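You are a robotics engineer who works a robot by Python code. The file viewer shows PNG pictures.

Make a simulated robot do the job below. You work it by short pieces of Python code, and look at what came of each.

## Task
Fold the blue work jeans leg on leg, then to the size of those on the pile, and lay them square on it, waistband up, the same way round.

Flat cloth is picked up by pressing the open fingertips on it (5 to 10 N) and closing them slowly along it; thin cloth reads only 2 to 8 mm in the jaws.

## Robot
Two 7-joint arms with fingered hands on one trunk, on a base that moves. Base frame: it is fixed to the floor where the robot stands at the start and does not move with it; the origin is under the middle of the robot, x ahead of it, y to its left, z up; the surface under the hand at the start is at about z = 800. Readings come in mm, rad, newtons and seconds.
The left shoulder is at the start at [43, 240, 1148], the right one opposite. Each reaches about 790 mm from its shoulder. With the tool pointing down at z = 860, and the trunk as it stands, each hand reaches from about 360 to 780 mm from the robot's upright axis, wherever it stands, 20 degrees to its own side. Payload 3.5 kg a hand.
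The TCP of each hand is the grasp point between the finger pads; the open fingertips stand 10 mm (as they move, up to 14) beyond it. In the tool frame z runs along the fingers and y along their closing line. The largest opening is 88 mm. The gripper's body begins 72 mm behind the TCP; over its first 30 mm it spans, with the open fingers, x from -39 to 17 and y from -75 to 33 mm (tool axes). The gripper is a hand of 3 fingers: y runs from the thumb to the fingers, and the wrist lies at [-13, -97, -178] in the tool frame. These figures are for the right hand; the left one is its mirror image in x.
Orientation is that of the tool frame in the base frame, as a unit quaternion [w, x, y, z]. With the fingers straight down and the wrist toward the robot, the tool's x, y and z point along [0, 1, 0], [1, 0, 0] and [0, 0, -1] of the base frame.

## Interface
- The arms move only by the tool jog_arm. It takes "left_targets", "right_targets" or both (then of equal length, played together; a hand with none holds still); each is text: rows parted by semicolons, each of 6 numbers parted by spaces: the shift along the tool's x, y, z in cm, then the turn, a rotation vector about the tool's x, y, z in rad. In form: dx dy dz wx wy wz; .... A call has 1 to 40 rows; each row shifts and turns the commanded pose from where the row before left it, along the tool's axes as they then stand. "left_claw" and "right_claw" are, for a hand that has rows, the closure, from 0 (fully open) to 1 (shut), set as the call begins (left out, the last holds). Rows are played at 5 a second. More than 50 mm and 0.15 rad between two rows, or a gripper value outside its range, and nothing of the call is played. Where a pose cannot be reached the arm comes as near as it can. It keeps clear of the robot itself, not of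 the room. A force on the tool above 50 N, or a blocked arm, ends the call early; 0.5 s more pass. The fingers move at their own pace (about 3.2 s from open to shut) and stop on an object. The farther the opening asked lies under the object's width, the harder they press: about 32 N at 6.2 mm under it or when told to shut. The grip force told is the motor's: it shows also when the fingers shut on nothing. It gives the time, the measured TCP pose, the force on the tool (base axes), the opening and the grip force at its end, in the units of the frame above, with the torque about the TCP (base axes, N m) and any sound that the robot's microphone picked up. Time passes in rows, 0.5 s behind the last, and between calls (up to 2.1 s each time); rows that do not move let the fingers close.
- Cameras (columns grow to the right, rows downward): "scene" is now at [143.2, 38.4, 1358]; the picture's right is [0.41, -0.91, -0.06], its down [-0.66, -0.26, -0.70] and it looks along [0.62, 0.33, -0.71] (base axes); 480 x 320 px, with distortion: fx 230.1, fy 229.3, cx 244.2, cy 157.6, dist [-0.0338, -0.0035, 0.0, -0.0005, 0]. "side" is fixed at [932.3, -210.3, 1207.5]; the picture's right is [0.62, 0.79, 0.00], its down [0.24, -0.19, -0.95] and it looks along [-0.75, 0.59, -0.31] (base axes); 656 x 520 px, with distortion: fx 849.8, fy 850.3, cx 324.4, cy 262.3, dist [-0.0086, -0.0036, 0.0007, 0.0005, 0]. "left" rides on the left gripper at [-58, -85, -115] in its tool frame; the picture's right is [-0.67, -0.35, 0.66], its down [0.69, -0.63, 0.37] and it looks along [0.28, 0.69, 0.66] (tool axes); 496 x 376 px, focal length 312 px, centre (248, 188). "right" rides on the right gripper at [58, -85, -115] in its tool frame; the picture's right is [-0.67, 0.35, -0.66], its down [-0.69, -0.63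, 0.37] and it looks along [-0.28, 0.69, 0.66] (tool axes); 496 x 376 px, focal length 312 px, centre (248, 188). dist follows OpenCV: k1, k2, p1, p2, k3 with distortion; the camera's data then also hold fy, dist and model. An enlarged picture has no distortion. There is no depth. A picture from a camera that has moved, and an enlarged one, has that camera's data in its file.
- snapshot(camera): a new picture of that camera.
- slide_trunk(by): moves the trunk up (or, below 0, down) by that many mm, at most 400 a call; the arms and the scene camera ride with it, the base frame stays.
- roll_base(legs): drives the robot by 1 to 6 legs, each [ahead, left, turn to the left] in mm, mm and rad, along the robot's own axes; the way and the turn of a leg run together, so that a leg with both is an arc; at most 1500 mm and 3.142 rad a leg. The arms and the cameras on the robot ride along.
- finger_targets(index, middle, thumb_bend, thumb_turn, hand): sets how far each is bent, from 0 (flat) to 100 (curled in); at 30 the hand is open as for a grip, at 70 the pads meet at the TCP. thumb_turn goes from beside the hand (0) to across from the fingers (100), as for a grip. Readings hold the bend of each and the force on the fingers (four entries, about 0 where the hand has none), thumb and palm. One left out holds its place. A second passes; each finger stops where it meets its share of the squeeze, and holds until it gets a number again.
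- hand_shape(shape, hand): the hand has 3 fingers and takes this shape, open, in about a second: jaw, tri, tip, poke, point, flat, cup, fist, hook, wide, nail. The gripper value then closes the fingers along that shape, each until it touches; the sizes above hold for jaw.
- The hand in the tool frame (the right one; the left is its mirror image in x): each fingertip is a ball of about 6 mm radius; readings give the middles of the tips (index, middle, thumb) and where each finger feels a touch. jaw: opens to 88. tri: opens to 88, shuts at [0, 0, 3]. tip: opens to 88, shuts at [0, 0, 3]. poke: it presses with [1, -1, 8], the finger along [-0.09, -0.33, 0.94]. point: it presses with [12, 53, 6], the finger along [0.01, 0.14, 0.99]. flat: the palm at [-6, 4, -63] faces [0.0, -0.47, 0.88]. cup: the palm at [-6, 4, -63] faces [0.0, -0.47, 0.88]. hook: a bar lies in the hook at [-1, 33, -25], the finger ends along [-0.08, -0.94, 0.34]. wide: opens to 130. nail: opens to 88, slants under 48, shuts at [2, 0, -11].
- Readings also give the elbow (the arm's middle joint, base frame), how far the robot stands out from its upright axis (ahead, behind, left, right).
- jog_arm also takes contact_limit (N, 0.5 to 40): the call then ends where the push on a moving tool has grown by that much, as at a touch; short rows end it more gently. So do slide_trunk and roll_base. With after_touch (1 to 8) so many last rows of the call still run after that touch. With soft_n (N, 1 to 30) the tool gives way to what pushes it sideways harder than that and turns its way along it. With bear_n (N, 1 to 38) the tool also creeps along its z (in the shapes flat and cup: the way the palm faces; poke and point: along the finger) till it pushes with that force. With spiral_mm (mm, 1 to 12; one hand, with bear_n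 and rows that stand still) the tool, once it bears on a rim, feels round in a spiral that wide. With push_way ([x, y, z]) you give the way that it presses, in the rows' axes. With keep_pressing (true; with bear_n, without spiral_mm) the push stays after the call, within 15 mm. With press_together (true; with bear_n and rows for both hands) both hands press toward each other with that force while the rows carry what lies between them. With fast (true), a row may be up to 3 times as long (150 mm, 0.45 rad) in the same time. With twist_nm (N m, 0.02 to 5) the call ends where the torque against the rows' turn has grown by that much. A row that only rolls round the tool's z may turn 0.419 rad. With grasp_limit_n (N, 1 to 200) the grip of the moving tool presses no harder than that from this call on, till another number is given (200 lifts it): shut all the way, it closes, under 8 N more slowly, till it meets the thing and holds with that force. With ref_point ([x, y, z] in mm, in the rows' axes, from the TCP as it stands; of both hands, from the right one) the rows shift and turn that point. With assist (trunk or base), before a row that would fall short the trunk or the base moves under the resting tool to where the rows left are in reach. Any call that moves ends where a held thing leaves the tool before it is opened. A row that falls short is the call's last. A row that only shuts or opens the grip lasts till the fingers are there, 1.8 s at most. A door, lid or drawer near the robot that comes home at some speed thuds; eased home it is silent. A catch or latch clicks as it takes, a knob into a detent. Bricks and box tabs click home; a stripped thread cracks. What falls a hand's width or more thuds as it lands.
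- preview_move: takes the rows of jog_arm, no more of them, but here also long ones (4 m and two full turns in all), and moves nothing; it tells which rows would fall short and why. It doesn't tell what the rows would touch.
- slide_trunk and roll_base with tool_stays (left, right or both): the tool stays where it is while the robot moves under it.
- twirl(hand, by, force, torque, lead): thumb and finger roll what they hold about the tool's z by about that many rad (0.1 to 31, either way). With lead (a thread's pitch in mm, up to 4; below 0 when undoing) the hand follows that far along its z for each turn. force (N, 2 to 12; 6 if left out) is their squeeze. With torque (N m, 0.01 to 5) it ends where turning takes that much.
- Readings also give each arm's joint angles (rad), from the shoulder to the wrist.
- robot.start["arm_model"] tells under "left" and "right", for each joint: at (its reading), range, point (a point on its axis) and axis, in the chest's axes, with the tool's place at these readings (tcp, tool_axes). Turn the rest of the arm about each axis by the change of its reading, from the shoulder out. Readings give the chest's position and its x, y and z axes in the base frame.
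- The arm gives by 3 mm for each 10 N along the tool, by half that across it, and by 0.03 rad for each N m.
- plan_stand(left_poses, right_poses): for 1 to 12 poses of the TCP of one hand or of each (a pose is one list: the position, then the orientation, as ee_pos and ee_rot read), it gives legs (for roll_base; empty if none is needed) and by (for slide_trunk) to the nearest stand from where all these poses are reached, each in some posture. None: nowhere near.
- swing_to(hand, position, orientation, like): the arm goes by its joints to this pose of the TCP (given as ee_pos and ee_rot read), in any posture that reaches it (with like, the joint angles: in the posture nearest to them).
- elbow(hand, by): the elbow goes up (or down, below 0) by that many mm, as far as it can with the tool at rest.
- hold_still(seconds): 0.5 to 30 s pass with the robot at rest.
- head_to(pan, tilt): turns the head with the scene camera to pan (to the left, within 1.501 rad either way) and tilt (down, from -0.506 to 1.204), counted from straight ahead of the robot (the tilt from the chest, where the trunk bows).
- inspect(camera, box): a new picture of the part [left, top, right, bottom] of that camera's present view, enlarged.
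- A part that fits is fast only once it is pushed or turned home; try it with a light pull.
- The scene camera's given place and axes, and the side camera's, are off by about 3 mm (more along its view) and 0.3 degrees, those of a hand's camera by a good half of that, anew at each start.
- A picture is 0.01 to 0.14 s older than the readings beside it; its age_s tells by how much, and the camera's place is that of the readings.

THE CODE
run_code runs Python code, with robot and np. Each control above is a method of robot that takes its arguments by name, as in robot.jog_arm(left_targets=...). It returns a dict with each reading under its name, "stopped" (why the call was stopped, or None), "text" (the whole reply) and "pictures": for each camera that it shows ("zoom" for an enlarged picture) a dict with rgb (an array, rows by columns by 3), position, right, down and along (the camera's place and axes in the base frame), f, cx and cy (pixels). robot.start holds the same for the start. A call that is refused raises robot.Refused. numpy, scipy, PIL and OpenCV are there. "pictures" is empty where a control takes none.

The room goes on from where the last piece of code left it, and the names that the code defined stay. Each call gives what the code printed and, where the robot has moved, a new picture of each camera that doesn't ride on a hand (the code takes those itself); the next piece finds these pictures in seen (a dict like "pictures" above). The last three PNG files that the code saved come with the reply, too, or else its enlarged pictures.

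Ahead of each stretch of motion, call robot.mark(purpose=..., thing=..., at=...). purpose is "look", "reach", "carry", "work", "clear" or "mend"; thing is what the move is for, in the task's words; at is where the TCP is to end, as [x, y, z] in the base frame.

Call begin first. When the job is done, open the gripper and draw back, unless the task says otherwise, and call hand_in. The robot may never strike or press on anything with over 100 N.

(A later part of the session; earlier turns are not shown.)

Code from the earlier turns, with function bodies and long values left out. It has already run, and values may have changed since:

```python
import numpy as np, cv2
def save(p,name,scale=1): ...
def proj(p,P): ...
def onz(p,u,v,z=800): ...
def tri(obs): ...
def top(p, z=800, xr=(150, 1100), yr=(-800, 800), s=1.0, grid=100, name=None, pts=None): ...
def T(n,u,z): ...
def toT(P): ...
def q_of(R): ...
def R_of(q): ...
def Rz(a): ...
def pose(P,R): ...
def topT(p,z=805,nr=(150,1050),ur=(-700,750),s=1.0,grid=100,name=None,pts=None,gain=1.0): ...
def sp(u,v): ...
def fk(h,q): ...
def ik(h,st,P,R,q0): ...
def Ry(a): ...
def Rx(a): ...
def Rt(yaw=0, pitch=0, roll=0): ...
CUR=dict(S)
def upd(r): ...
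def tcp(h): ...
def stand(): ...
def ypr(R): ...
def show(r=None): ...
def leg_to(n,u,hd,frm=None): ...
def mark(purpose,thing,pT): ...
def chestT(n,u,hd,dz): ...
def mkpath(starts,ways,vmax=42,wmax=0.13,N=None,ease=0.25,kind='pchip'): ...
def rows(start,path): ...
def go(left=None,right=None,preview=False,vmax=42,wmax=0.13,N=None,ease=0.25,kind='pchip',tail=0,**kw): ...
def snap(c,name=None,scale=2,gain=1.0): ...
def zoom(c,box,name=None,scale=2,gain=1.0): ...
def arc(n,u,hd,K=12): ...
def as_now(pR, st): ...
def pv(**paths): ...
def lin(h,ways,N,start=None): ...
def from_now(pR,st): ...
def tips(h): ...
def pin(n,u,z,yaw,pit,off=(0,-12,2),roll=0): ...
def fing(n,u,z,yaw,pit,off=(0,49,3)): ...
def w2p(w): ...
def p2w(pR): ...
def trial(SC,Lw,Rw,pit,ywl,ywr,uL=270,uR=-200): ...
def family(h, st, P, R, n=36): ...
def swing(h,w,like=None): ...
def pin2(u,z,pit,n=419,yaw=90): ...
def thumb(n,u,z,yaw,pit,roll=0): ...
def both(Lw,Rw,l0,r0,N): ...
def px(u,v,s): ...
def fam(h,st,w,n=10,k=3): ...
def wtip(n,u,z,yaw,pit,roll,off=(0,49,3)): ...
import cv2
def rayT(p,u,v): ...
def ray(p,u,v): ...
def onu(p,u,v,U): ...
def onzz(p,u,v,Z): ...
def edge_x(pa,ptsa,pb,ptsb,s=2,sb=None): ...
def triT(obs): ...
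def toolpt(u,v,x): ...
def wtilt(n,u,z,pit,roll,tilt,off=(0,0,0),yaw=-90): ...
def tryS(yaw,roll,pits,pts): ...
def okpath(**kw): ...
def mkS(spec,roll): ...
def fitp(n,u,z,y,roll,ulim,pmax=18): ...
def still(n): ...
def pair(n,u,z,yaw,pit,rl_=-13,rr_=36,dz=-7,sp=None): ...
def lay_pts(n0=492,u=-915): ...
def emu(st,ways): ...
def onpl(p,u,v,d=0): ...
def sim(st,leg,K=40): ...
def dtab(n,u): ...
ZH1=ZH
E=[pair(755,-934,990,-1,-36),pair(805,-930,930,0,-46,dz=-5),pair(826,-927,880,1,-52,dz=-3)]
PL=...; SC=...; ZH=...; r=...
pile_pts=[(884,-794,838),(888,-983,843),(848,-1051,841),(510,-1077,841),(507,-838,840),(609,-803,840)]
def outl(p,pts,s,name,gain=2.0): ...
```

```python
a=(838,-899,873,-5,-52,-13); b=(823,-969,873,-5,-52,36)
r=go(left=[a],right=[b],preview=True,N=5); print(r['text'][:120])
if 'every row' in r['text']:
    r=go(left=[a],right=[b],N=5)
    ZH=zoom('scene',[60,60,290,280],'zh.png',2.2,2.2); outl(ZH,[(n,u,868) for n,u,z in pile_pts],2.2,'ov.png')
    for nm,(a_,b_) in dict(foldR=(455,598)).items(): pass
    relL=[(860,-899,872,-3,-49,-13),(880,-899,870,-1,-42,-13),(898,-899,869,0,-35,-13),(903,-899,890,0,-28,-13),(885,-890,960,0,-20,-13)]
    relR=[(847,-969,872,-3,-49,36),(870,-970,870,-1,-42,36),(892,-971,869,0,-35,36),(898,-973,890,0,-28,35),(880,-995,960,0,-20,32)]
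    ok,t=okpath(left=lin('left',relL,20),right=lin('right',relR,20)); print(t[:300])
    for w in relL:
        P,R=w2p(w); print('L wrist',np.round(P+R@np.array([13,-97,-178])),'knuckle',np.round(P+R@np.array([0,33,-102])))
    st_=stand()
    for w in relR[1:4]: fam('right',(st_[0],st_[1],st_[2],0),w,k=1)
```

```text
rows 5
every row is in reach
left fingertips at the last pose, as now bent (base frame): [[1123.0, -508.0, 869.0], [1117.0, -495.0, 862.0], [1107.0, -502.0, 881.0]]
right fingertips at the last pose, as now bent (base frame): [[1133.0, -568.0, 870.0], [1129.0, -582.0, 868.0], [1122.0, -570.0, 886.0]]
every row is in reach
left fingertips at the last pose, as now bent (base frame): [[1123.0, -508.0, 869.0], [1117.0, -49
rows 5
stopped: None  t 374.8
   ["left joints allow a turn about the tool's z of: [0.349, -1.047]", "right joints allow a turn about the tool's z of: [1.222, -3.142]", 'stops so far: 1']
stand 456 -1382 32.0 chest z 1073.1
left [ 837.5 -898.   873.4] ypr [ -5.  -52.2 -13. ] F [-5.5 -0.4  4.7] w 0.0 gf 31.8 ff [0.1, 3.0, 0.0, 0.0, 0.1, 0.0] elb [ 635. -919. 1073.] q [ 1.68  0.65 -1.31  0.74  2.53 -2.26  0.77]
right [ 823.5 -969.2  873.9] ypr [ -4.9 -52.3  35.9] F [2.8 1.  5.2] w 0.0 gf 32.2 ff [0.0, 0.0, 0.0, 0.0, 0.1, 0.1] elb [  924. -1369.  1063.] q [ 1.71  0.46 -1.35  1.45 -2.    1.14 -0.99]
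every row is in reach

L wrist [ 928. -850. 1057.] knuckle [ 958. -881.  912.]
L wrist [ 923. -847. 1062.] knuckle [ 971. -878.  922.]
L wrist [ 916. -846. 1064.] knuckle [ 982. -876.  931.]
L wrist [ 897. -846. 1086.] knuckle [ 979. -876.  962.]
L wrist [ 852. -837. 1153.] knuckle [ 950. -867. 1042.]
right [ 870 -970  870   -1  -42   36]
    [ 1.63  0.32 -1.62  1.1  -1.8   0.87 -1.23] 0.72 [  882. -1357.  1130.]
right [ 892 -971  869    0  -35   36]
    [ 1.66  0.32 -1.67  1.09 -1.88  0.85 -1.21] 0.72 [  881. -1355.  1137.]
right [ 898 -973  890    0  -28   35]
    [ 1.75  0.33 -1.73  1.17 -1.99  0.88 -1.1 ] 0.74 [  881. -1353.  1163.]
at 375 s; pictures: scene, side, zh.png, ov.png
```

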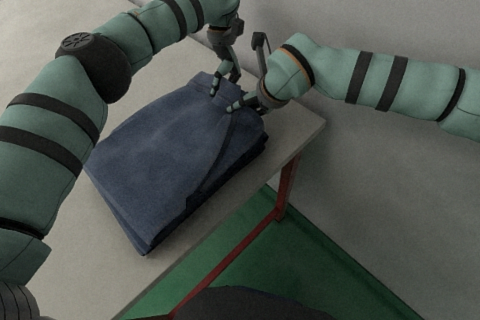

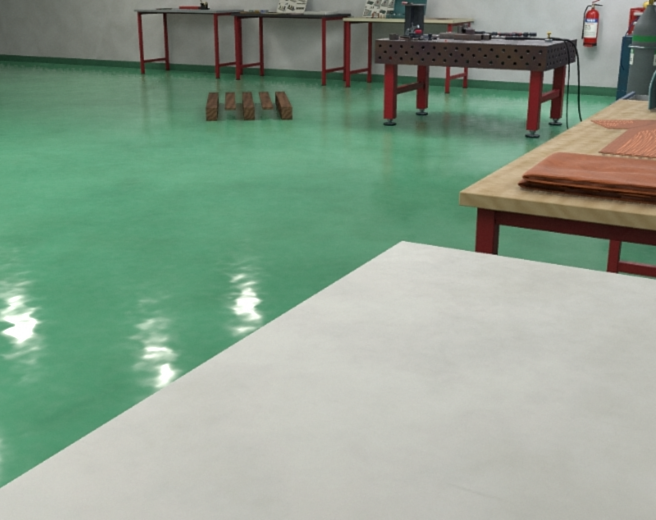

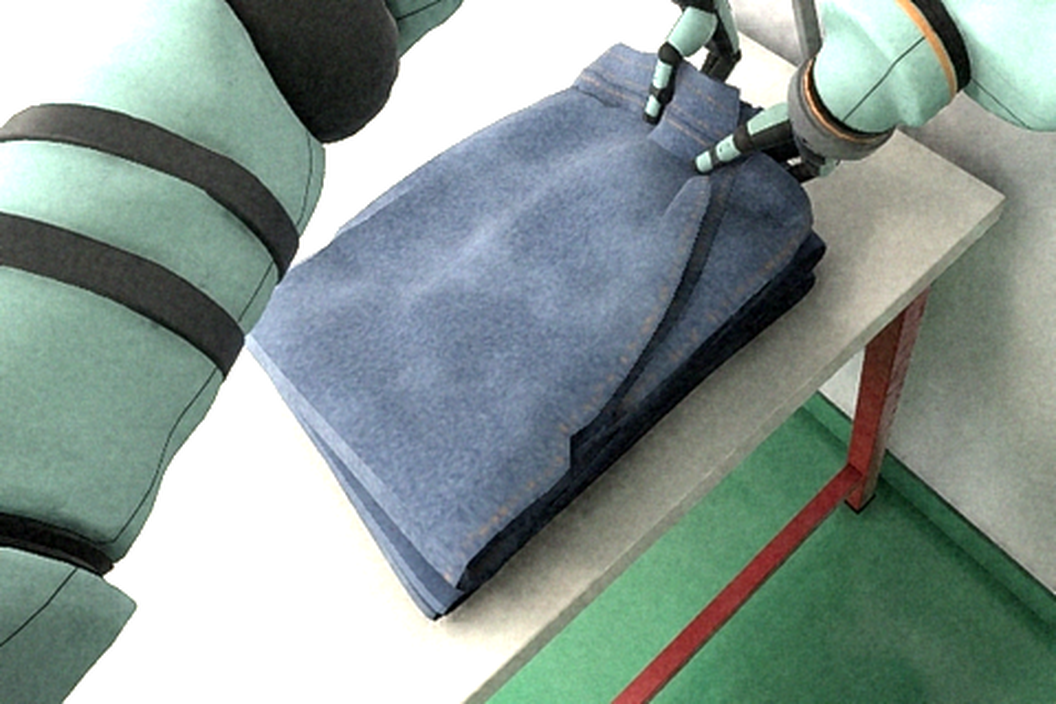

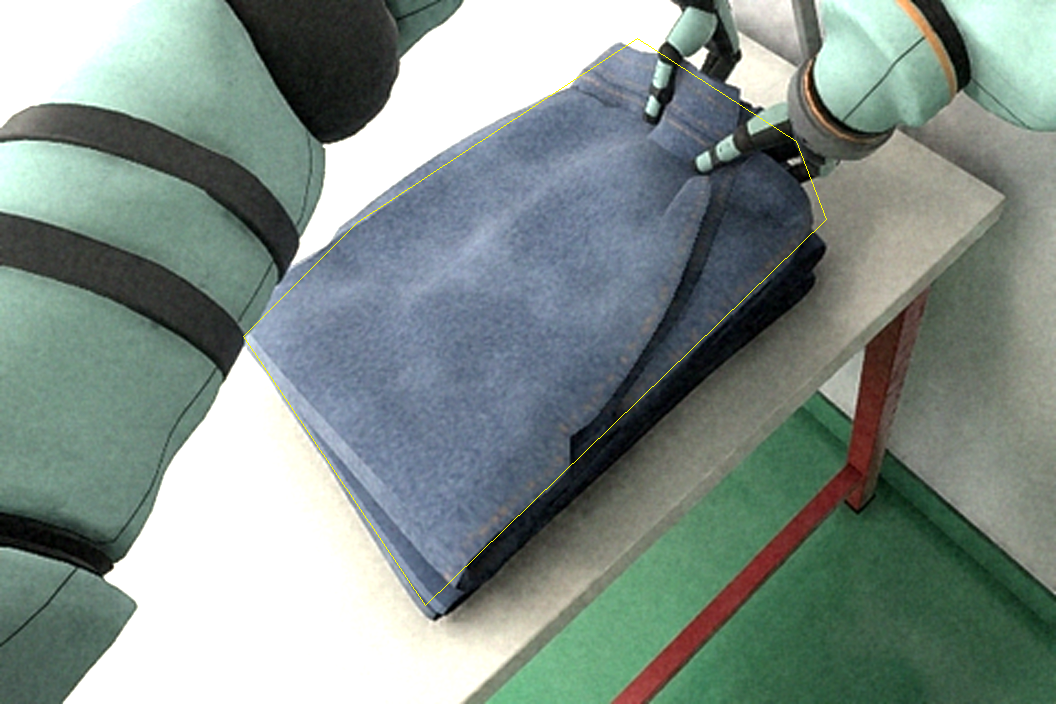

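```python
relL=[(860,-899,873,-3,-49,-13),(880,-899,871,-1,-42,-13),(898,-899,870,0,-35,-13)]
relR=[(847,-969,873,-3,-49,36),(870,-970,871,-1,-42,36),(892,-971,870,0,-35,36)]
pl=[tcp('left')]*6+lin('left',relL,12); pr=[tcp('right')]*6+lin('right',relR,12)
ok,t=okpath(left=pl,right=pr); print(t[:200])
if ok:
    mark('clear','blue work jeans',(895,-935,870))
    r=robot.jog_arm(left_targets=rows(tcp('left'),pl),right_targets=rows(tcp('right'),pr),left_claw=0.79,right_claw=0.69); show(r)
    print(np.round(tips('left')),np.round(tips('right')))
    ZH=zoom('scene',[60,60,290,280],'zh.png',2.2,2.2); PL=snap('left','l.png',2,1.8); PR=snap('right','r.png',2,1.8)
```

```text
every row is in reach

stopped: None  t 380.3
   ["left joints allow a turn about the tool's z of: [0.175, -1.222]", "right joints allow a turn about the tool's z of: [1.047, -2.618]", 'stops so far: 1']
stand 456 -1382 32.0 chest z 1073.0
left [ 896.8 -899.   869.8] ypr [ -0.  -34.9 -12.8] F [-4.3 -0.7  1.6] w 15.0 gf 0.7 ff [0.0, 0.1, 0.0, 0.0, 0.0, 0.0] elb [ 634. -919. 1070.] q [ 1.67  0.65 -1.2   0.72  2.29 -1.88  0.59]
right [ 889.1 -970.2  869. ] ypr [ -0.2 -34.9  35.8] F [-3.4  0.4  1.6] w 14.3 gf 0.5 ff [0.0, 0.0, 0.1, 0.1, 0.1, 0.0] elb [  924. -1369.  1086.] q [ 1.79  0.49 -1.46  1.37 -2.1   1.13 -1.15]
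[[ 909. -905.  858.]
 [ 904. -891.  857.]
 [ 879. -899.  878.]] [[ 904. -963.  858.]
 [ 893. -976.  856.]
 [ 872. -968.  876.]]
at 381 s; pictures: scene, side, zh.png, l.png, r.png
```

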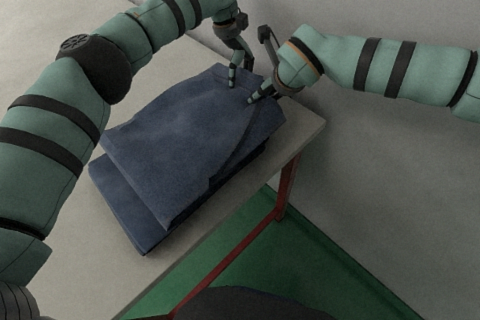

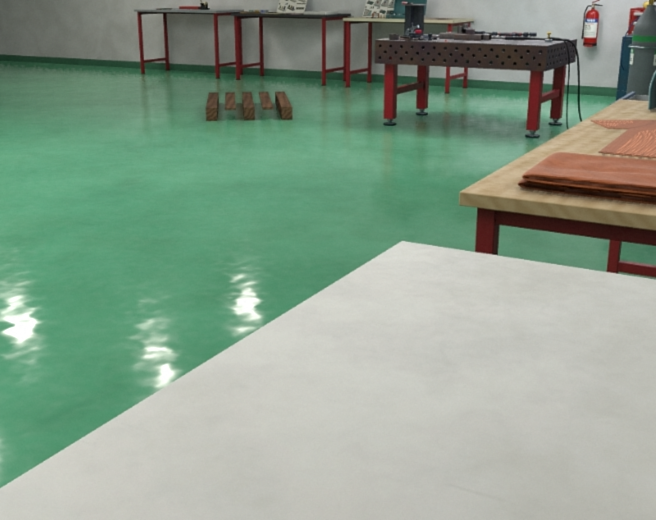

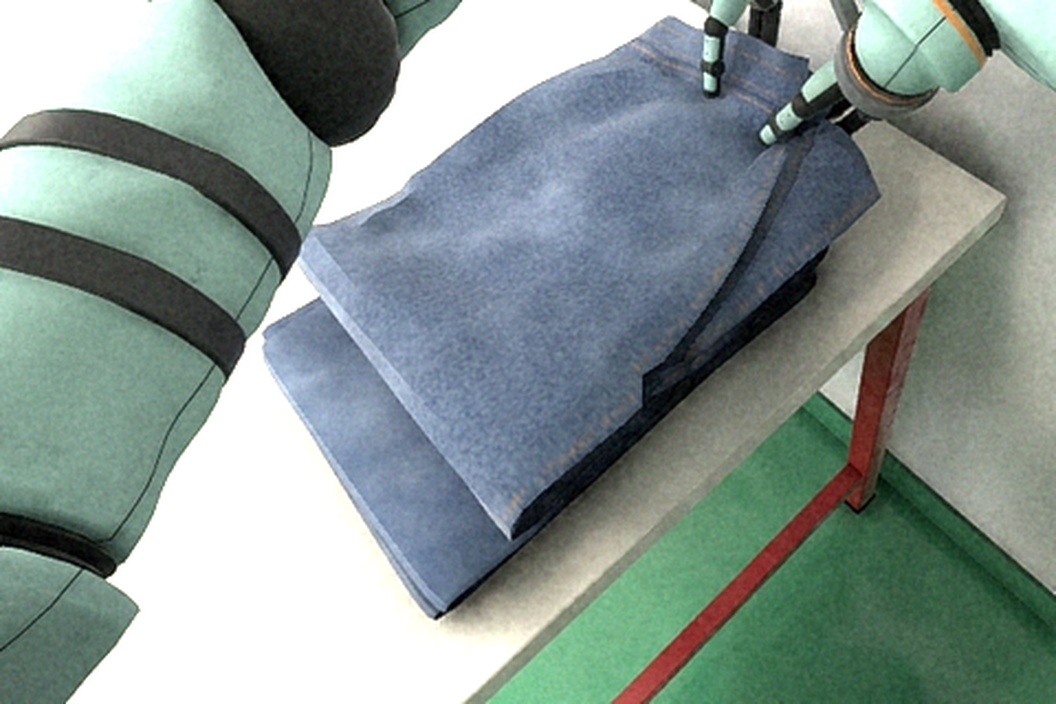

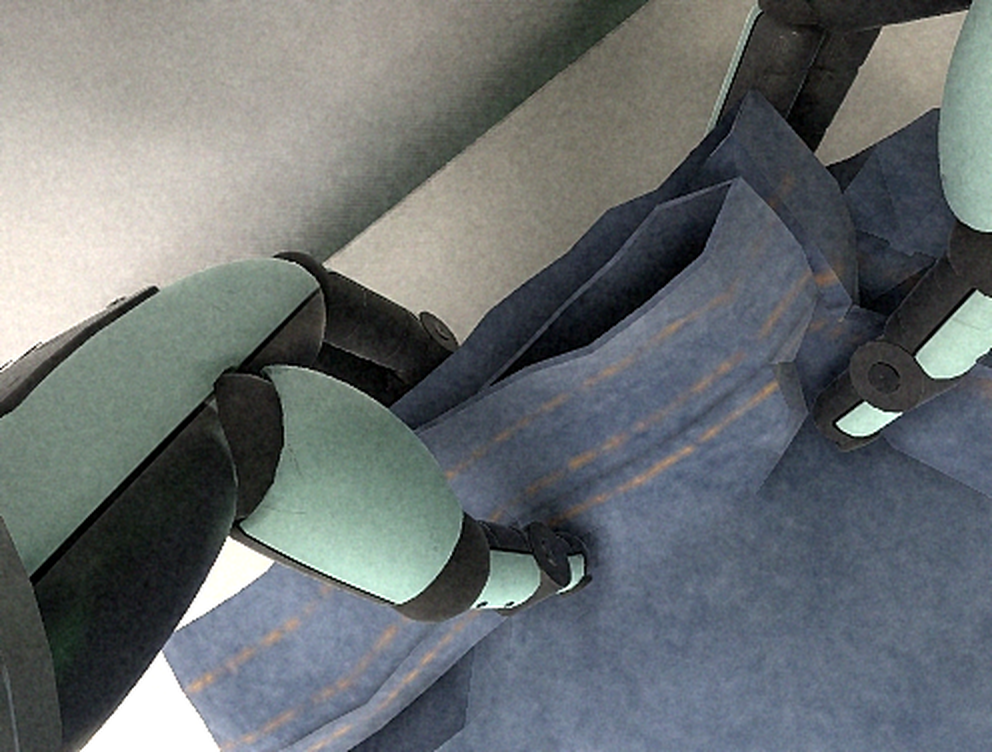

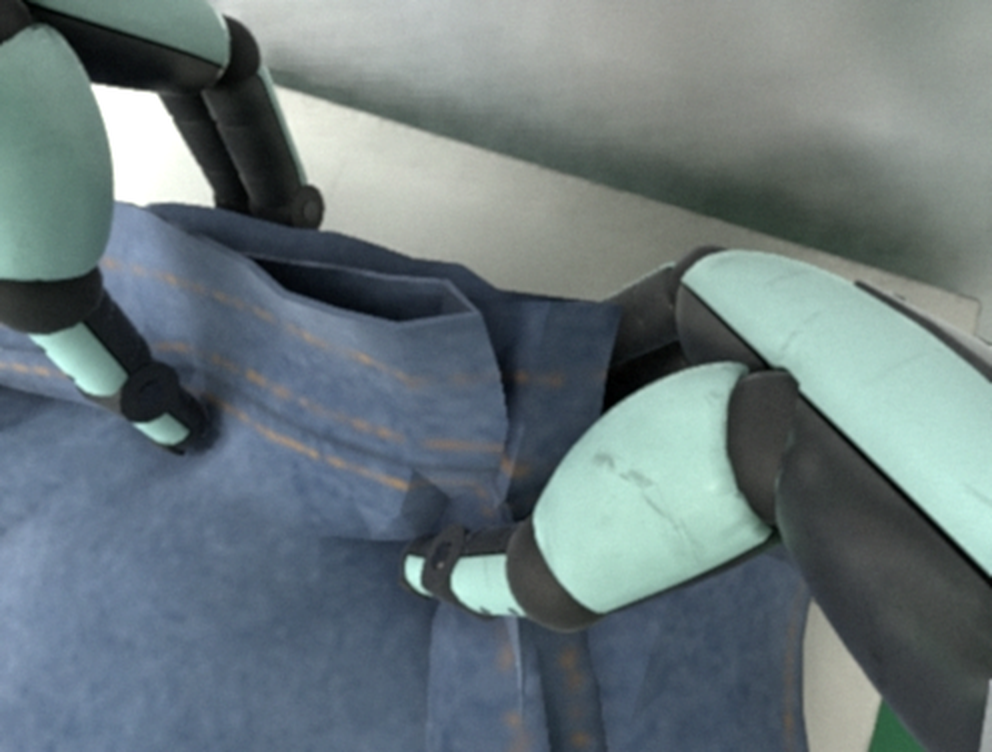

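```python
print('fold R',np.round(onzz(ZH,*px(513,540,2.2),866)),'fold L',np.round(onzz(ZH,*px(305,240,2.2),872)))
print('pile nearL',np.round(onzz(ZH,*px(265,335,2.2),841)),'lowR',np.round(onzz(ZH,*px(436,620,2.2),812)),'knee',np.round(onzz(ZH,*px(828,248,2.2),841)))
def chk(st,ways,N=38):
    E=[pair(*w) for w in ways] if st is None else emu((st[0],st[1],np.radians(st[2])),ways)
    ok,t=okpath(left=lin('left',[a for a,b in E],N),right=lin('right',[b for a,b in E],N))
    return ok,(t[:170].replace('\n',' ') if not ok else '')
upw=[(850,-935,935,0,-36),(780,-937,1020,-2,-28),(700,-940,1110,-6,-22)]
for top in [(640,-944,1185,-11,-18),(625,-944,1185,-11,-22),(655,-944,1185,-11,-15)]:
    print('lift here to',top,chk(None,upw+[top]))
down=[(828,-930,873,-3,-45),(795,-932,920,-2,-42),(745,-935,975,-3,-36),(680,-939,1045,-5,-28),(620,-943,1112,-9,-22),(580,-944,1165,-11,-20),(572,-944,1182,-11,-20)]
for st in [(395,-1383,32),(385,-1383,35),(400,-1386,37),(375,-1383,32)]:
    print(st,chk(st,[(850,-930,880,-3,-35)]+down))
```

```text
fold R [  562. -1081.   866.] fold L [ 573. -796.  872.]
pile nearL [ 512. -820.  841.] lowR [  497. -1063.   812.] knee [  845. -1057.   841.]
lift here to (640, -944, 1185, -11, -18) (False, 'left hand would fall short: row 32, 33, 34, 35, 36, 37, 38 (row 32: joint 5 at its end (1 is at the shoulder); short by 9.0 mm and 0.017 rad; another posture of the arm r')
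lift here to (625, -944, 1185, -11, -22) (False, 'left hand would fall short: row 31, 32, 33, 34, 35, 36, 37, 38 (row 31: joint 5 at its end (1 is at the shoulder); short by 9.0 mm and 0.017 rad; another posture of the a')
lift here to (655, -944, 1185, -11, -15) (False, 'left hand would fall short: row 33, 34, 35, 36, 37, 38 (row 33: joint 5 at its end (1 is at the shoulder); short by 10.0 mm and 0.017 rad; another posture of the arm reac')
(395, -1383, 32) (False, 'left hand would fall short: row 4, 5, 35, 36, 37, 38 (row 4: the arm is stretched; short by 4.0 mm and 0.052 rad; another posture of the arm reaches the last pose; with a')
(385, -1383, 35) (False, 'left hand would fall short: row 2, 3, 4, 6, 7, 36, 37, 38 (row 2: the arm is stretched; short by 13.0 mm and 0.017 rad; another posture of the arm reaches the last pose; ')
(400, -1386, 37) (False, 'left hand would fall short: row 2, 3, 4, 8, 36, 37, 38 (row 2: the arm is stretched; short by 9.0 mm and 0.017 rad; another posture of the arm reaches the last pose; with')
(375, -1383, 32) (False, 'left hand would fall short: row 2, 3, 5, 6, 36, 37, 38 (row 2: the arm is stretched; short by 14.0 mm and 0.017 rad; another posture of the arm reaches the last pose; wit')
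at 381 s; pictures: scene, side
```

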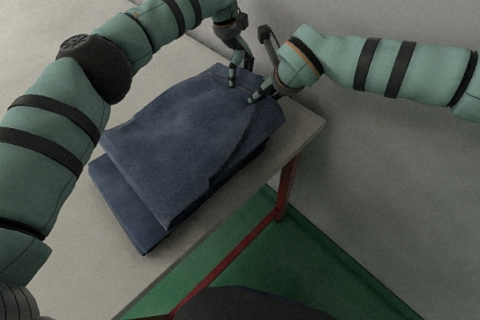

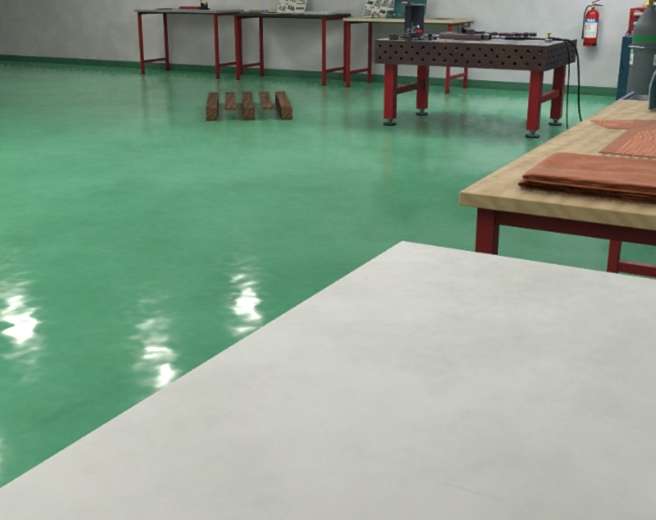

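```python
for zz in (852,860,868):
    print(zz,[np.round(onzz(ZH,*px(a,b,2.2),zz)[:2]) for a,b in [(300,268),(325,303),(400,400),(480,500),(513,540)]])
print('pile edge',[np.round(onzz(ZH,*px(a,b,2.2),832)[:2]) for a,b in [(264,352),(320,445),(380,535),(432,608)]])
up1=[(858,-936,915,0,-35),(795,-937,985,-2,-31),(725,-939,1056,-4,-24)]
print('lift here',chk(None,up1,20))
mid=[up1[-1],(665,-941,1118,-8,-14),(618,-943,1172,-11,-6),(560,-944,1182,-12,-5),(570,-944,1160,-11,-6),(615,-942,1114,-8,-13),(690,-938,1034,-4,-25)]
for st in [(265,-1383,32),(280,-1383,32),(295,-1383,32)]:
    print(st,chk(st,mid))
```

```text
852 [array([ 558., -794.]), array([ 557., -838.]), array([ 558., -946.]), array([  560., -1041.]), array([  561., -1075.])]
860 [array([ 558., -803.]), array([ 558., -846.]), array([ 559., -952.]), array([  561., -1045.]), array([  562., -1078.])]
868 [array([ 559., -813.]), array([ 559., -854.]), array([ 560., -959.]), array([  561., -1049.]), array([  562., -1082.])]
pile edge [array([ 503., -824.]), array([ 501., -922.]), array([  501., -1004.]), array([  503., -1065.])]
lift here (True, '')
(265, -1383, 32) (True, '')
(280, -1383, 32) (True, '')
(295, -1383, 32) (True, '')
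at 381 s; pictures: scene, side
```

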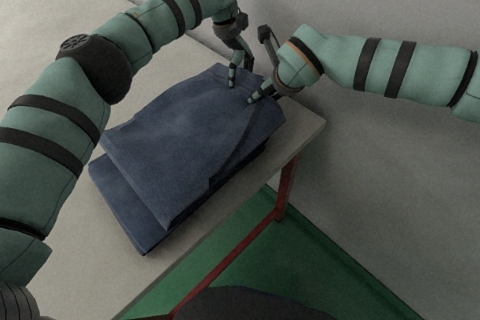

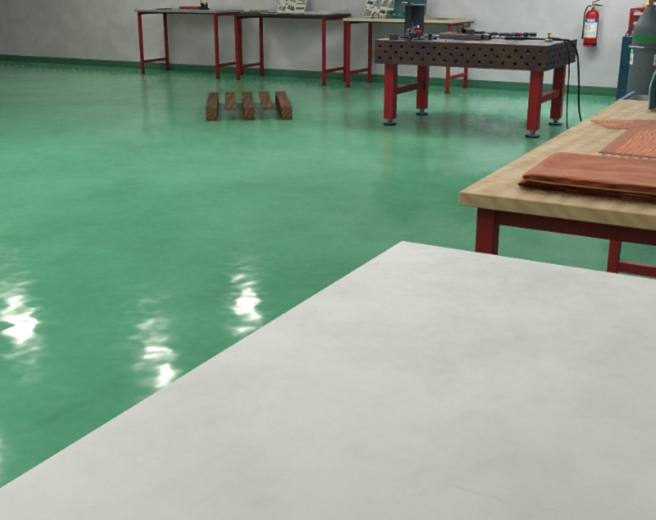

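```python
ZL=zoom('left',[330,20,496,190],'zl.png',2,2.6); ZR=zoom('right',[230,110,430,330],'zr.png',2,2.2); ZC=zoom('scene',[210,50,300,130],'zc.png',2,2.6)
print('knee corner',[np.round(onzz(ZH,*px(880,197,2.2),zz)[:2]) for zz in (850,860,870)])
print('top corner',triT([(PL,*px(738,178,2)),(PR,*px(477,310,2))]),'low corner',triT([(PL,*px(752,92,2)),(PR,*px(620,303,2))]))
print('knee edge'); edge_x(PL,[(830,165),(880,138),(933,108)],ZH,[(815,118),(835,122),(862,152),(880,197)],s=2,sb=2.2)
```

```text
knee corner [array([  902., -1057.]), array([  894., -1062.]), array([  887., -1067.])]
top corner (array([ 921., -968.,  917.]), np.float64(0.7)) low corner (array([ 940., -991.,  889.]), np.float64(1.1))
knee edge
(830, 165) err 0.0 [  920. -1003.   866.] [845. 133.]
(880, 138) err 0.1 [  919. -1017.   862.] [857. 146.]
(933, 108) err 2.9 [  916. -1026.   866.] [862. 152.]
at 381 s; pictures: zl.png, zr.png, zc.png
```

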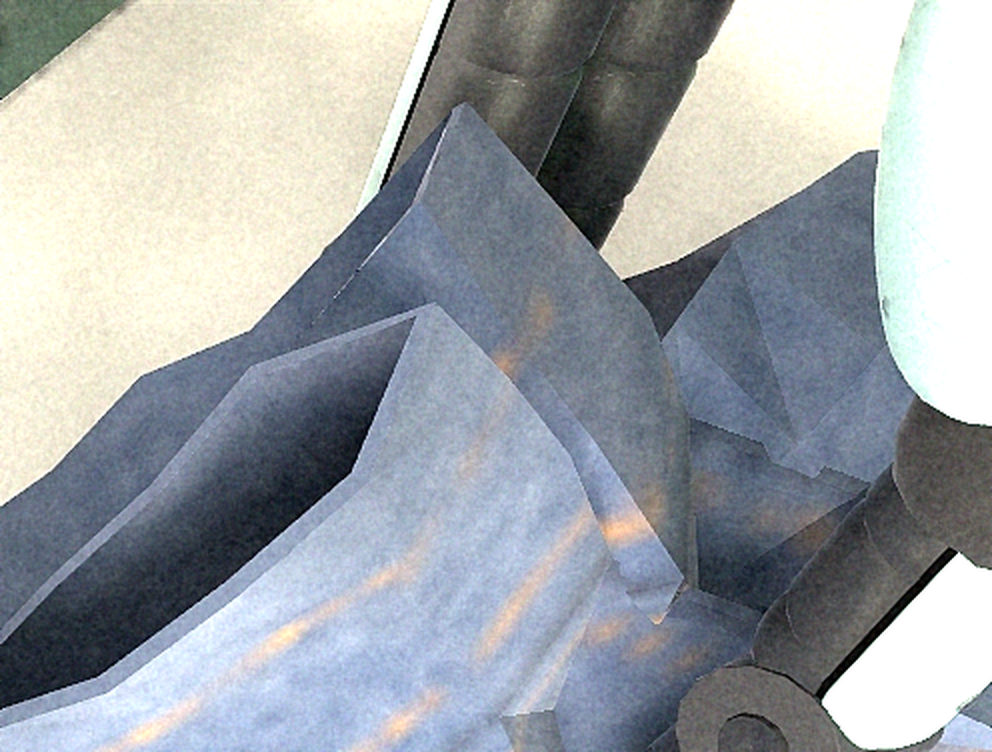

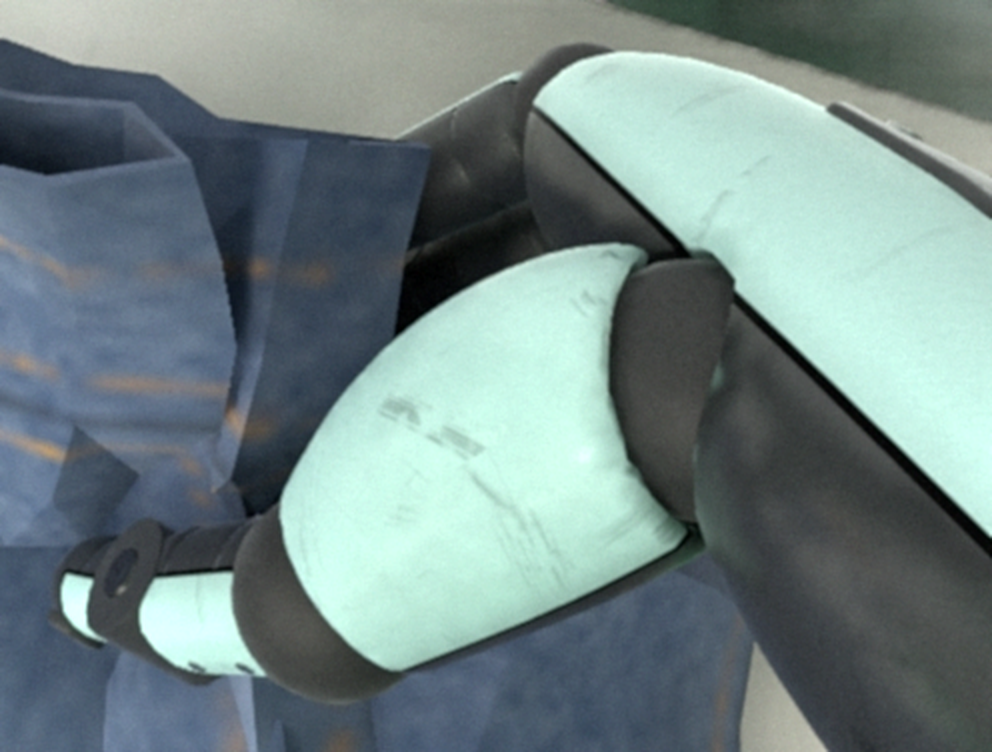

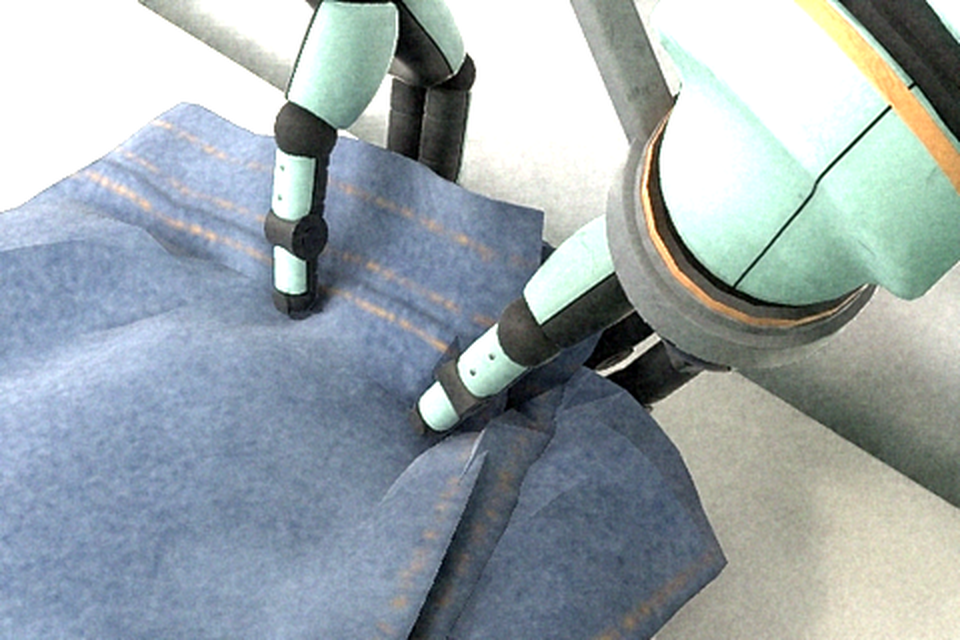

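```python
a=(888,-899,873,0,-40,-13); b=(880,-970.5,872,0,-40,36)
pl=lin('left',[a],5); pl+= [pl[-1]]*5; pr=lin('right',[b],5); pr+=[pr[-1]]*5
ok,t=okpath(left=pl,right=pr); print(t[:200])
if ok:
    mark('mend','blue work jeans',(725,-939,1056))
    r=robot.jog_arm(left_targets=rows(tcp('left'),pl),right_targets=rows(tcp('right'),pr),left_claw=1.0,right_claw=1.0); show(r)
    gaps=[]
    for h in ('left','right'):
        P,R=tcp(h); q=[R.T@(t-P) for t in tips(h)]; print(np.round(q,1)); gaps.append((q[0][1]+q[1][1])/2-q[2][1])
    print(gaps,CUR['left_grip_force'],CUR['right_grip_force'])
    if min(CUR['left_grip_force'],CUR['right_grip_force'])>25:
        E=[pair(*w) for w in [(852,-936,920,0,-36),(793,-937,987,-2,-31),(725,-939,1056,-4,-24)]]
        r=go(left=[x for x,y in E],right=[y for x,y in E],N=14)
        ZH=zoom('scene',[60,60,290,280],'zh.png',2.2,2.2); PR=snap('right','r.png',2,1.8); PL=snap('left','l.png',2,1.8)
```

```text
every row is in reach

stopped: None  t 383.0
   ["left joints allow a turn about the tool's z of: [0.175, -1.047]", "right joints allow a turn about the tool's z of: [1.047, -2.618]", 'stops so far: 1']
stand 456 -1382 32.0 chest z 1073.1
left [ 890.8 -900.2  874.6] ypr [ -0.1 -39.7 -13.5] F [ 0.6 -1.2  5.3] w 6.6 gf 31.5 ff [0.0, 0.1, 0.0, 0.1, 0.0, 0.0] elb [ 647. -933. 1073.] q [ 1.7   0.59 -1.22  0.61  2.36 -2.    0.62]
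right [ 882.7 -971.8  873.4] ypr [ -0.  -39.8  36.1] F [1.9 0.3 4.8] w 6.5 gf 32.1 ff [0.0, 0.0, 0.0, 0.0, 0.0, 0.0] elb [  926. -1372.  1082.] q [ 1.77  0.49 -1.42  1.36 -2.03  1.13 -1.19]
[[ -5.2   9.3   1.5]
 [ 11.5   7.2   1.4]
 [  0.8 -14.1   3.3]]
[[  4.2  10.4   2.1]
 [ -9.1   5.6   3.2]
 [  0.7 -11.2   3.4]]
[np.float64(22.349999999999994), np.float64(19.200000000000003)] 31.5 32.1
rows 14
stopped: None  t 387.0
   ["left joints allow a turn about the tool's z of: [0.349, -1.745]", "right joints allow a turn about the tool's z of: [4.014, -4.538]", 'stops so far: 1']
stand 456 -1382 32.0 chest z 1072.9
left [ 728.7 -902.6 1057.4] ypr [ -3.6 -24.4 -12.7] F [ 0.4 -1.5 -3.7] w 5.8 gf 32.1 ff [0.0, 0.0, 0.0, 0.1, 0.1, 0.0] elb [ 440. -839. 1163.] q [ 1.76  1.41 -1.05  1.66  2.66 -1.99  0.9 ]
right [ 720.1 -973.4 1050.3] ypr [ -3.9 -24.   35.9] F [ 2.5  0.1 -4.5] w 5.4 gf 32.1 ff [0.0, 0.1, 0.0, 0.0, 0.0, 0.0] elb [  839. -1326.  1239.] q [ 2.34  0.36 -1.4   1.6  -2.1   1.58 -0.84]
at 388 s; pictures: scene, side, zh.png, r.png, l.png
```

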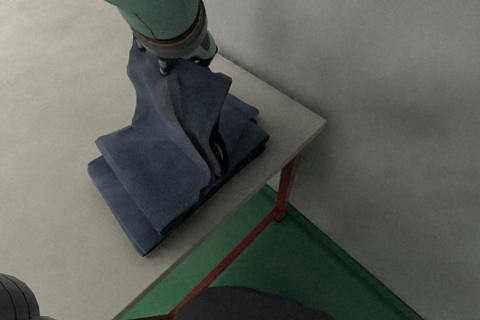

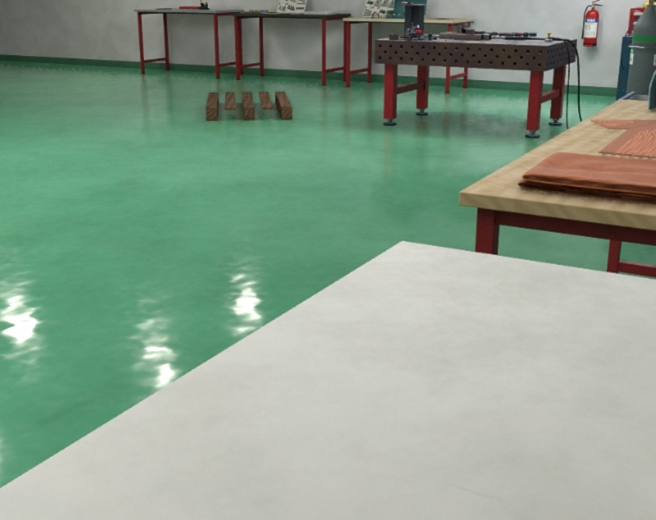

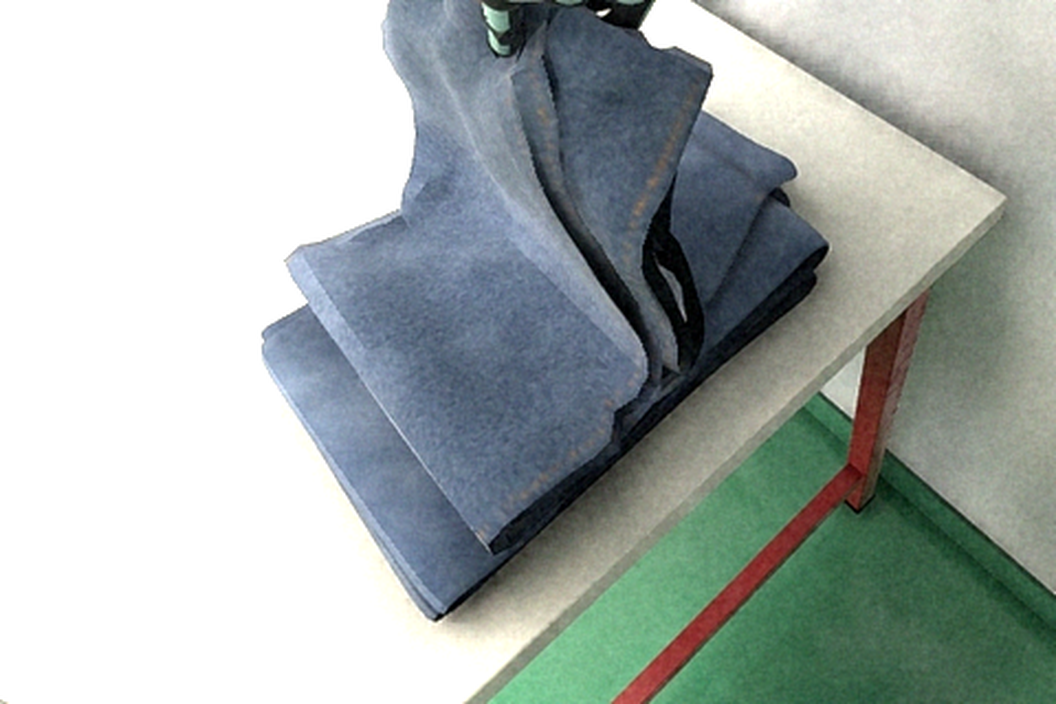

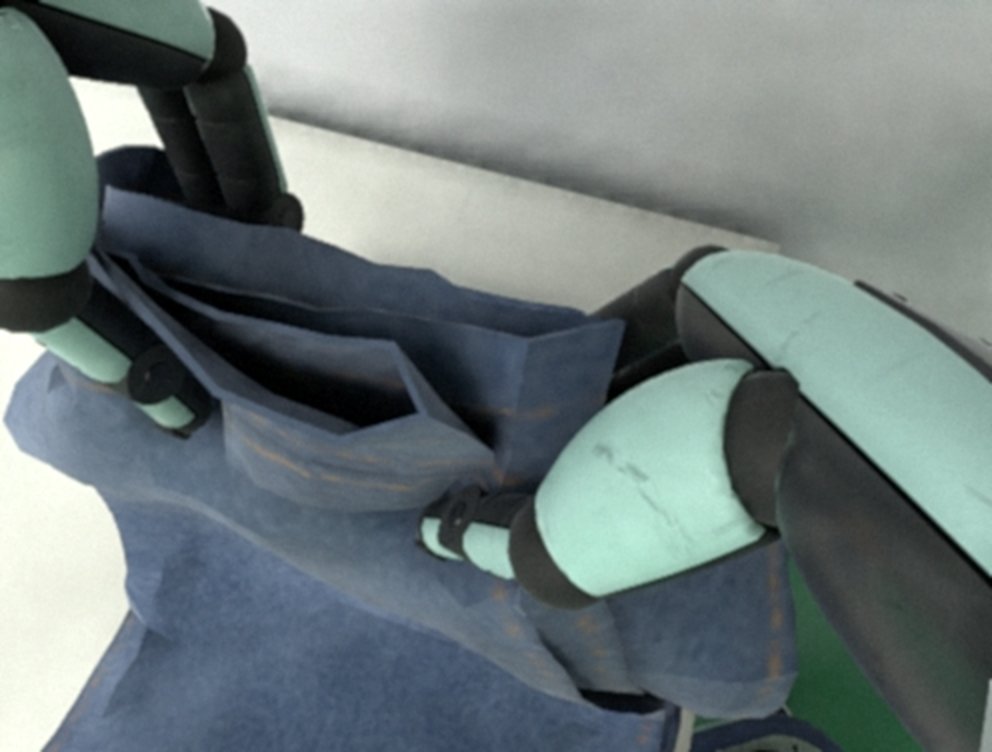

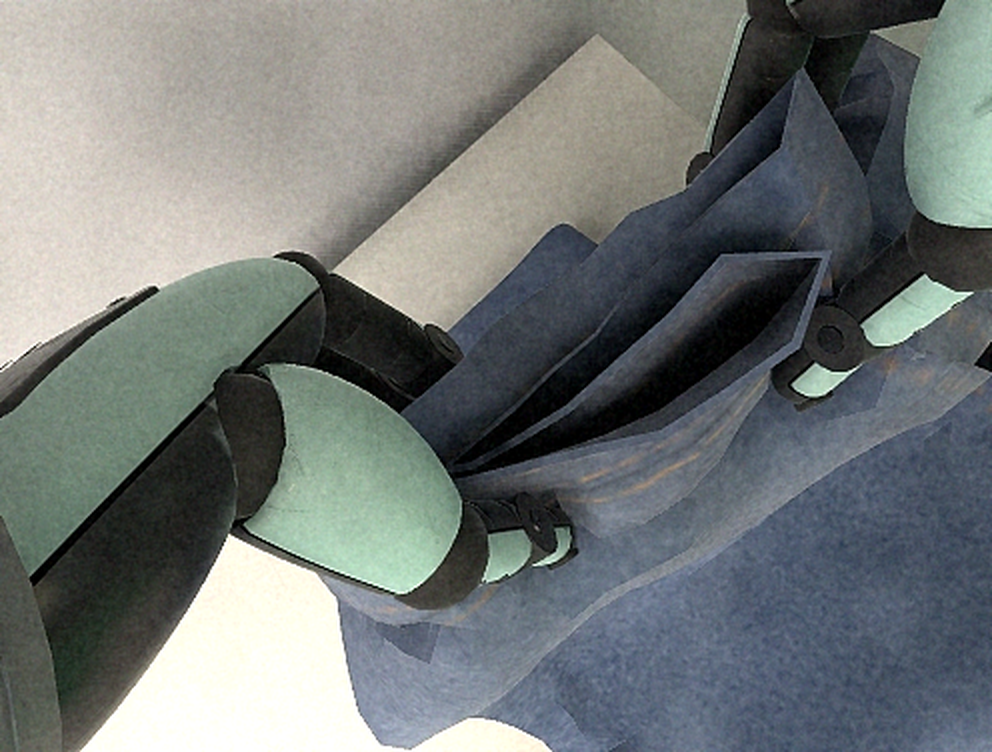

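```python
print('fold now',[np.round(onzz(ZH,*px(a,b,2.2),860)[:2]) for a,b in [(290,268),(400,425),(493,555)]])
l=leg_to(280,-1383,np.radians(32))
mark('mend','blue work jeans',(560,-942,1182))
r=robot.roll_base(legs=[[float(x) for x in l]],tool_stays='both'); show(r)
if r['stopped'] is None:
    E=[pair(*w) for w in [(668,-940,1118,-8,-14),(618,-942,1172,-11,-6),(590,-942,1186,-12,-5),(560,-942,1184,-12,-5)]]
    r=go(left=[x for x,y in E],right=[y for x,y in E],preview=True,N=18)
    if 'every row' in r['text']:
        r=go(left=[x for x,y in E],right=[y for x,y in E],N=18,tail=3)
        SC=snap('scene','sc.png',2,1.6); ZH=zoom('scene',[110,60,310,210],'zh.png',2,2.2)
```

```text
fold now [array([ 554., -798.]), array([ 551., -968.]), array([  549., -1077.])]
stopped: None  t 391.9
   ['stops so far: 1']
stand 276 -1387 32.2 chest z 1072.9
left [ 727.7 -904.1 1056.8] ypr [ -3.8 -24.3 -12.6] F [-0.5 -1.4 -1.6] w 5.8 gf 31.9 ff [0.1, 0.0, 0.0, 0.0, 0.0, 0.0] elb [ 445. -927. 1164.] q [ 1.95  0.74 -1.11  0.71  2.49 -2.12  0.67]
right [ 718.3 -975.5 1049.5] ypr [ -3.8 -24.1  36. ] F [ 1.4  0.2 -3.7] w 5.4 gf 32.2 ff [0.1, 0.0, 0.0, 0.0, 0.0, 0.0] elb [  719. -1375.  1209.] q [ 2.18  0.56 -1.46  1.38 -2.02  1.42 -1.24]
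rows 18
every row is in reach
left fingertips at the last pose, as now bent (base frame): [[883.0, -622.0, 1185.0], [880.0, -607.0, 1181.0], [862.0, -621.0, 1185.0]]
right fingertips at the last pose, as now bent (base frame): [[897.0, -682.0, 1181.0], [895.0, -694.0, 1171.0], [877.0, -687.0, 1180.0]]
rows 18
stopped: None  t 396.5
   ["left joints allow a turn about the tool's z of: [0.175, -1.745]", "right joints allow a turn about the tool's z of: [0.175, -2.094]", 'stops so far: 1']
stand 277 -1387 32.2 chest z 1072.9
left [ 566.4 -907.6 1186.1] ypr [-11.8  -5.2 -13.1] F [ 0.8 -0.2 -2.9] w 4.9 gf 32.1 ff [0.1, 0.0, 0.0, 0.0, 0.0, 0.0] elb [ 269. -852. 1190.] q [ 1.91  1.38 -0.87  1.45  2.78 -2.05  0.75]
right [ 551.7 -977.3 1179.5] ypr [-12.   -5.2  35.7] F [ 1.9  0.3 -5.8] w 3.6 gf 32.0 ff [0.0, 0.0, 0.1, 0.0, 0.0, 0.1] elb [  563. -1337.  1317.] q [ 2.74  0.27 -1.53  1.26 -2.02  1.85 -1.18]
at 398 s; pictures: scene, side, sc.png, zh.png
```

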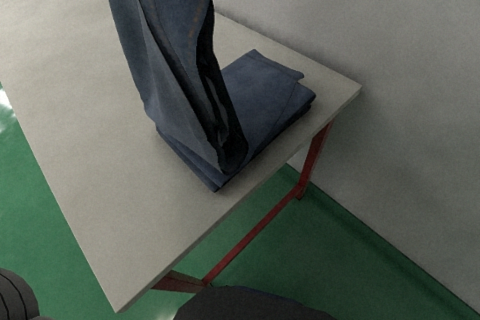

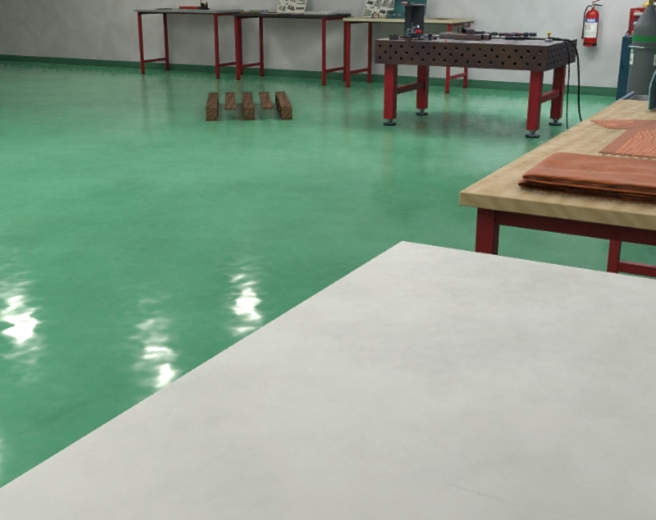

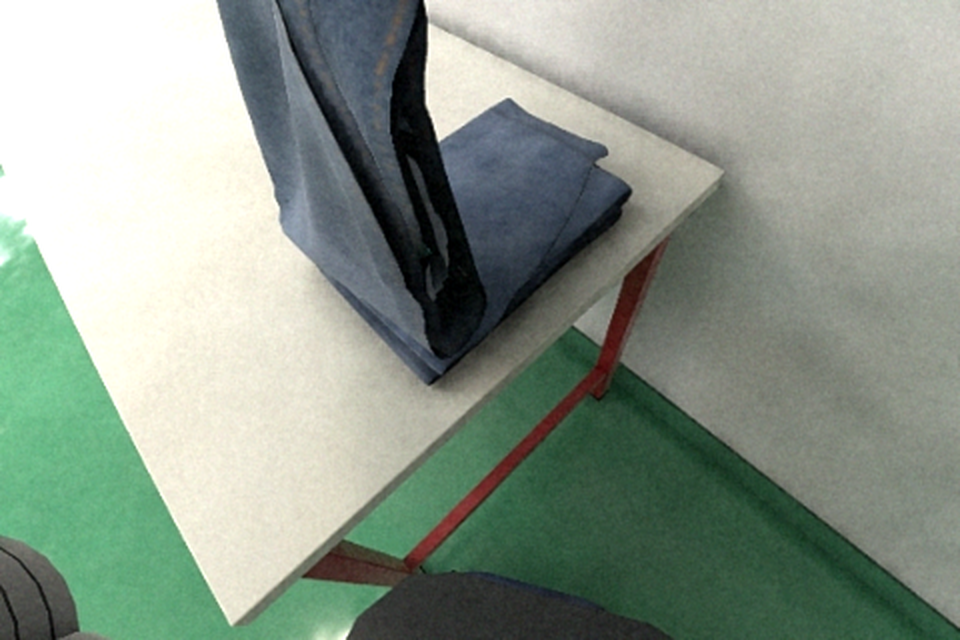

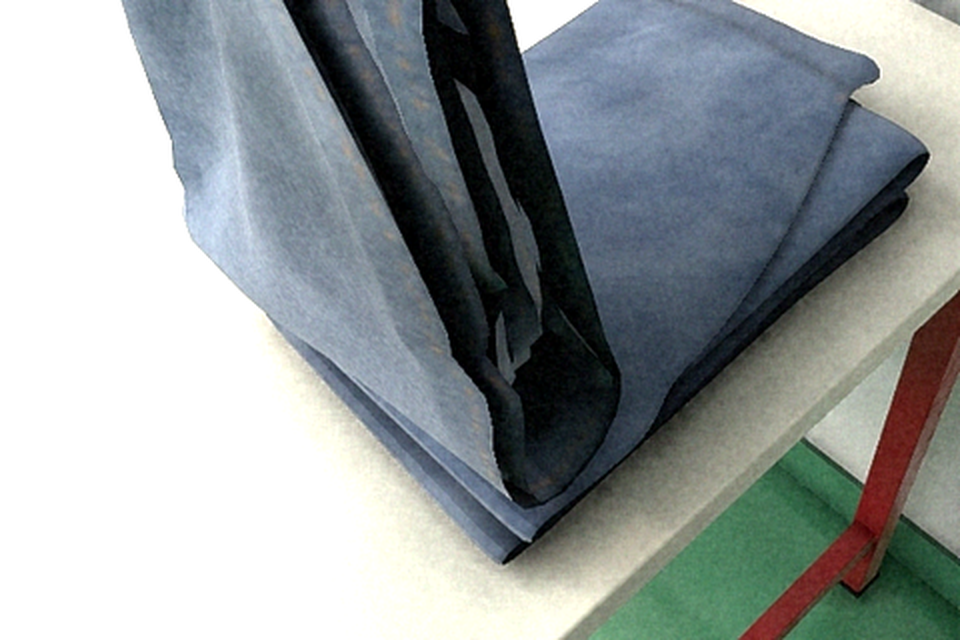

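```python
for zz in (848,856,862):
    print(zz,'right tip',np.round(onzz(ZH,*px(528,508,2),zz)[:2]),'left',np.round(onzz(ZH,*px(190,235,2),zz)[:2]),'mid',np.round(onzz(ZH,*px(290,335,2),zz)[:2]))
print('pile nearR',np.round(onzz(ZH,*px(530,542,2),841)),'low',np.round(onzz(ZH,*px(506,563,2),812)),'farL',np.round(onzz(SC,*px(510,98,2),838)))
for h in ('left','right'):
    P,R=tcp(h); print(np.round([R.T@(t-P) for t in tips(h)],1))
ZH2=zoom('scene',[170,110,270,200],'zh.png',2,3.0)
```

```text
848 right tip [  519. -1065.] left [ 495. -785.] mid [ 495. -892.]
856 right tip [  517. -1069.] left [ 493. -794.] mid [ 494. -899.]
862 right tip [  515. -1072.] left [ 492. -801.] mid [ 493. -905.]
pile nearR [  509. -1076.   841.] low [  499. -1063.   812.] farL [ 889. -794.  838.]
[[ -3.7  10.8   2.6]
 [ 10.3   9.3   3.7]
 [ -0.9 -11.4   3.2]]
[[ 4.8 10.9  3.7]
 [-7.9  8.1  4.1]
 [ 1.9 -8.6  3.2]]
at 399 s; pictures: zh.png
```

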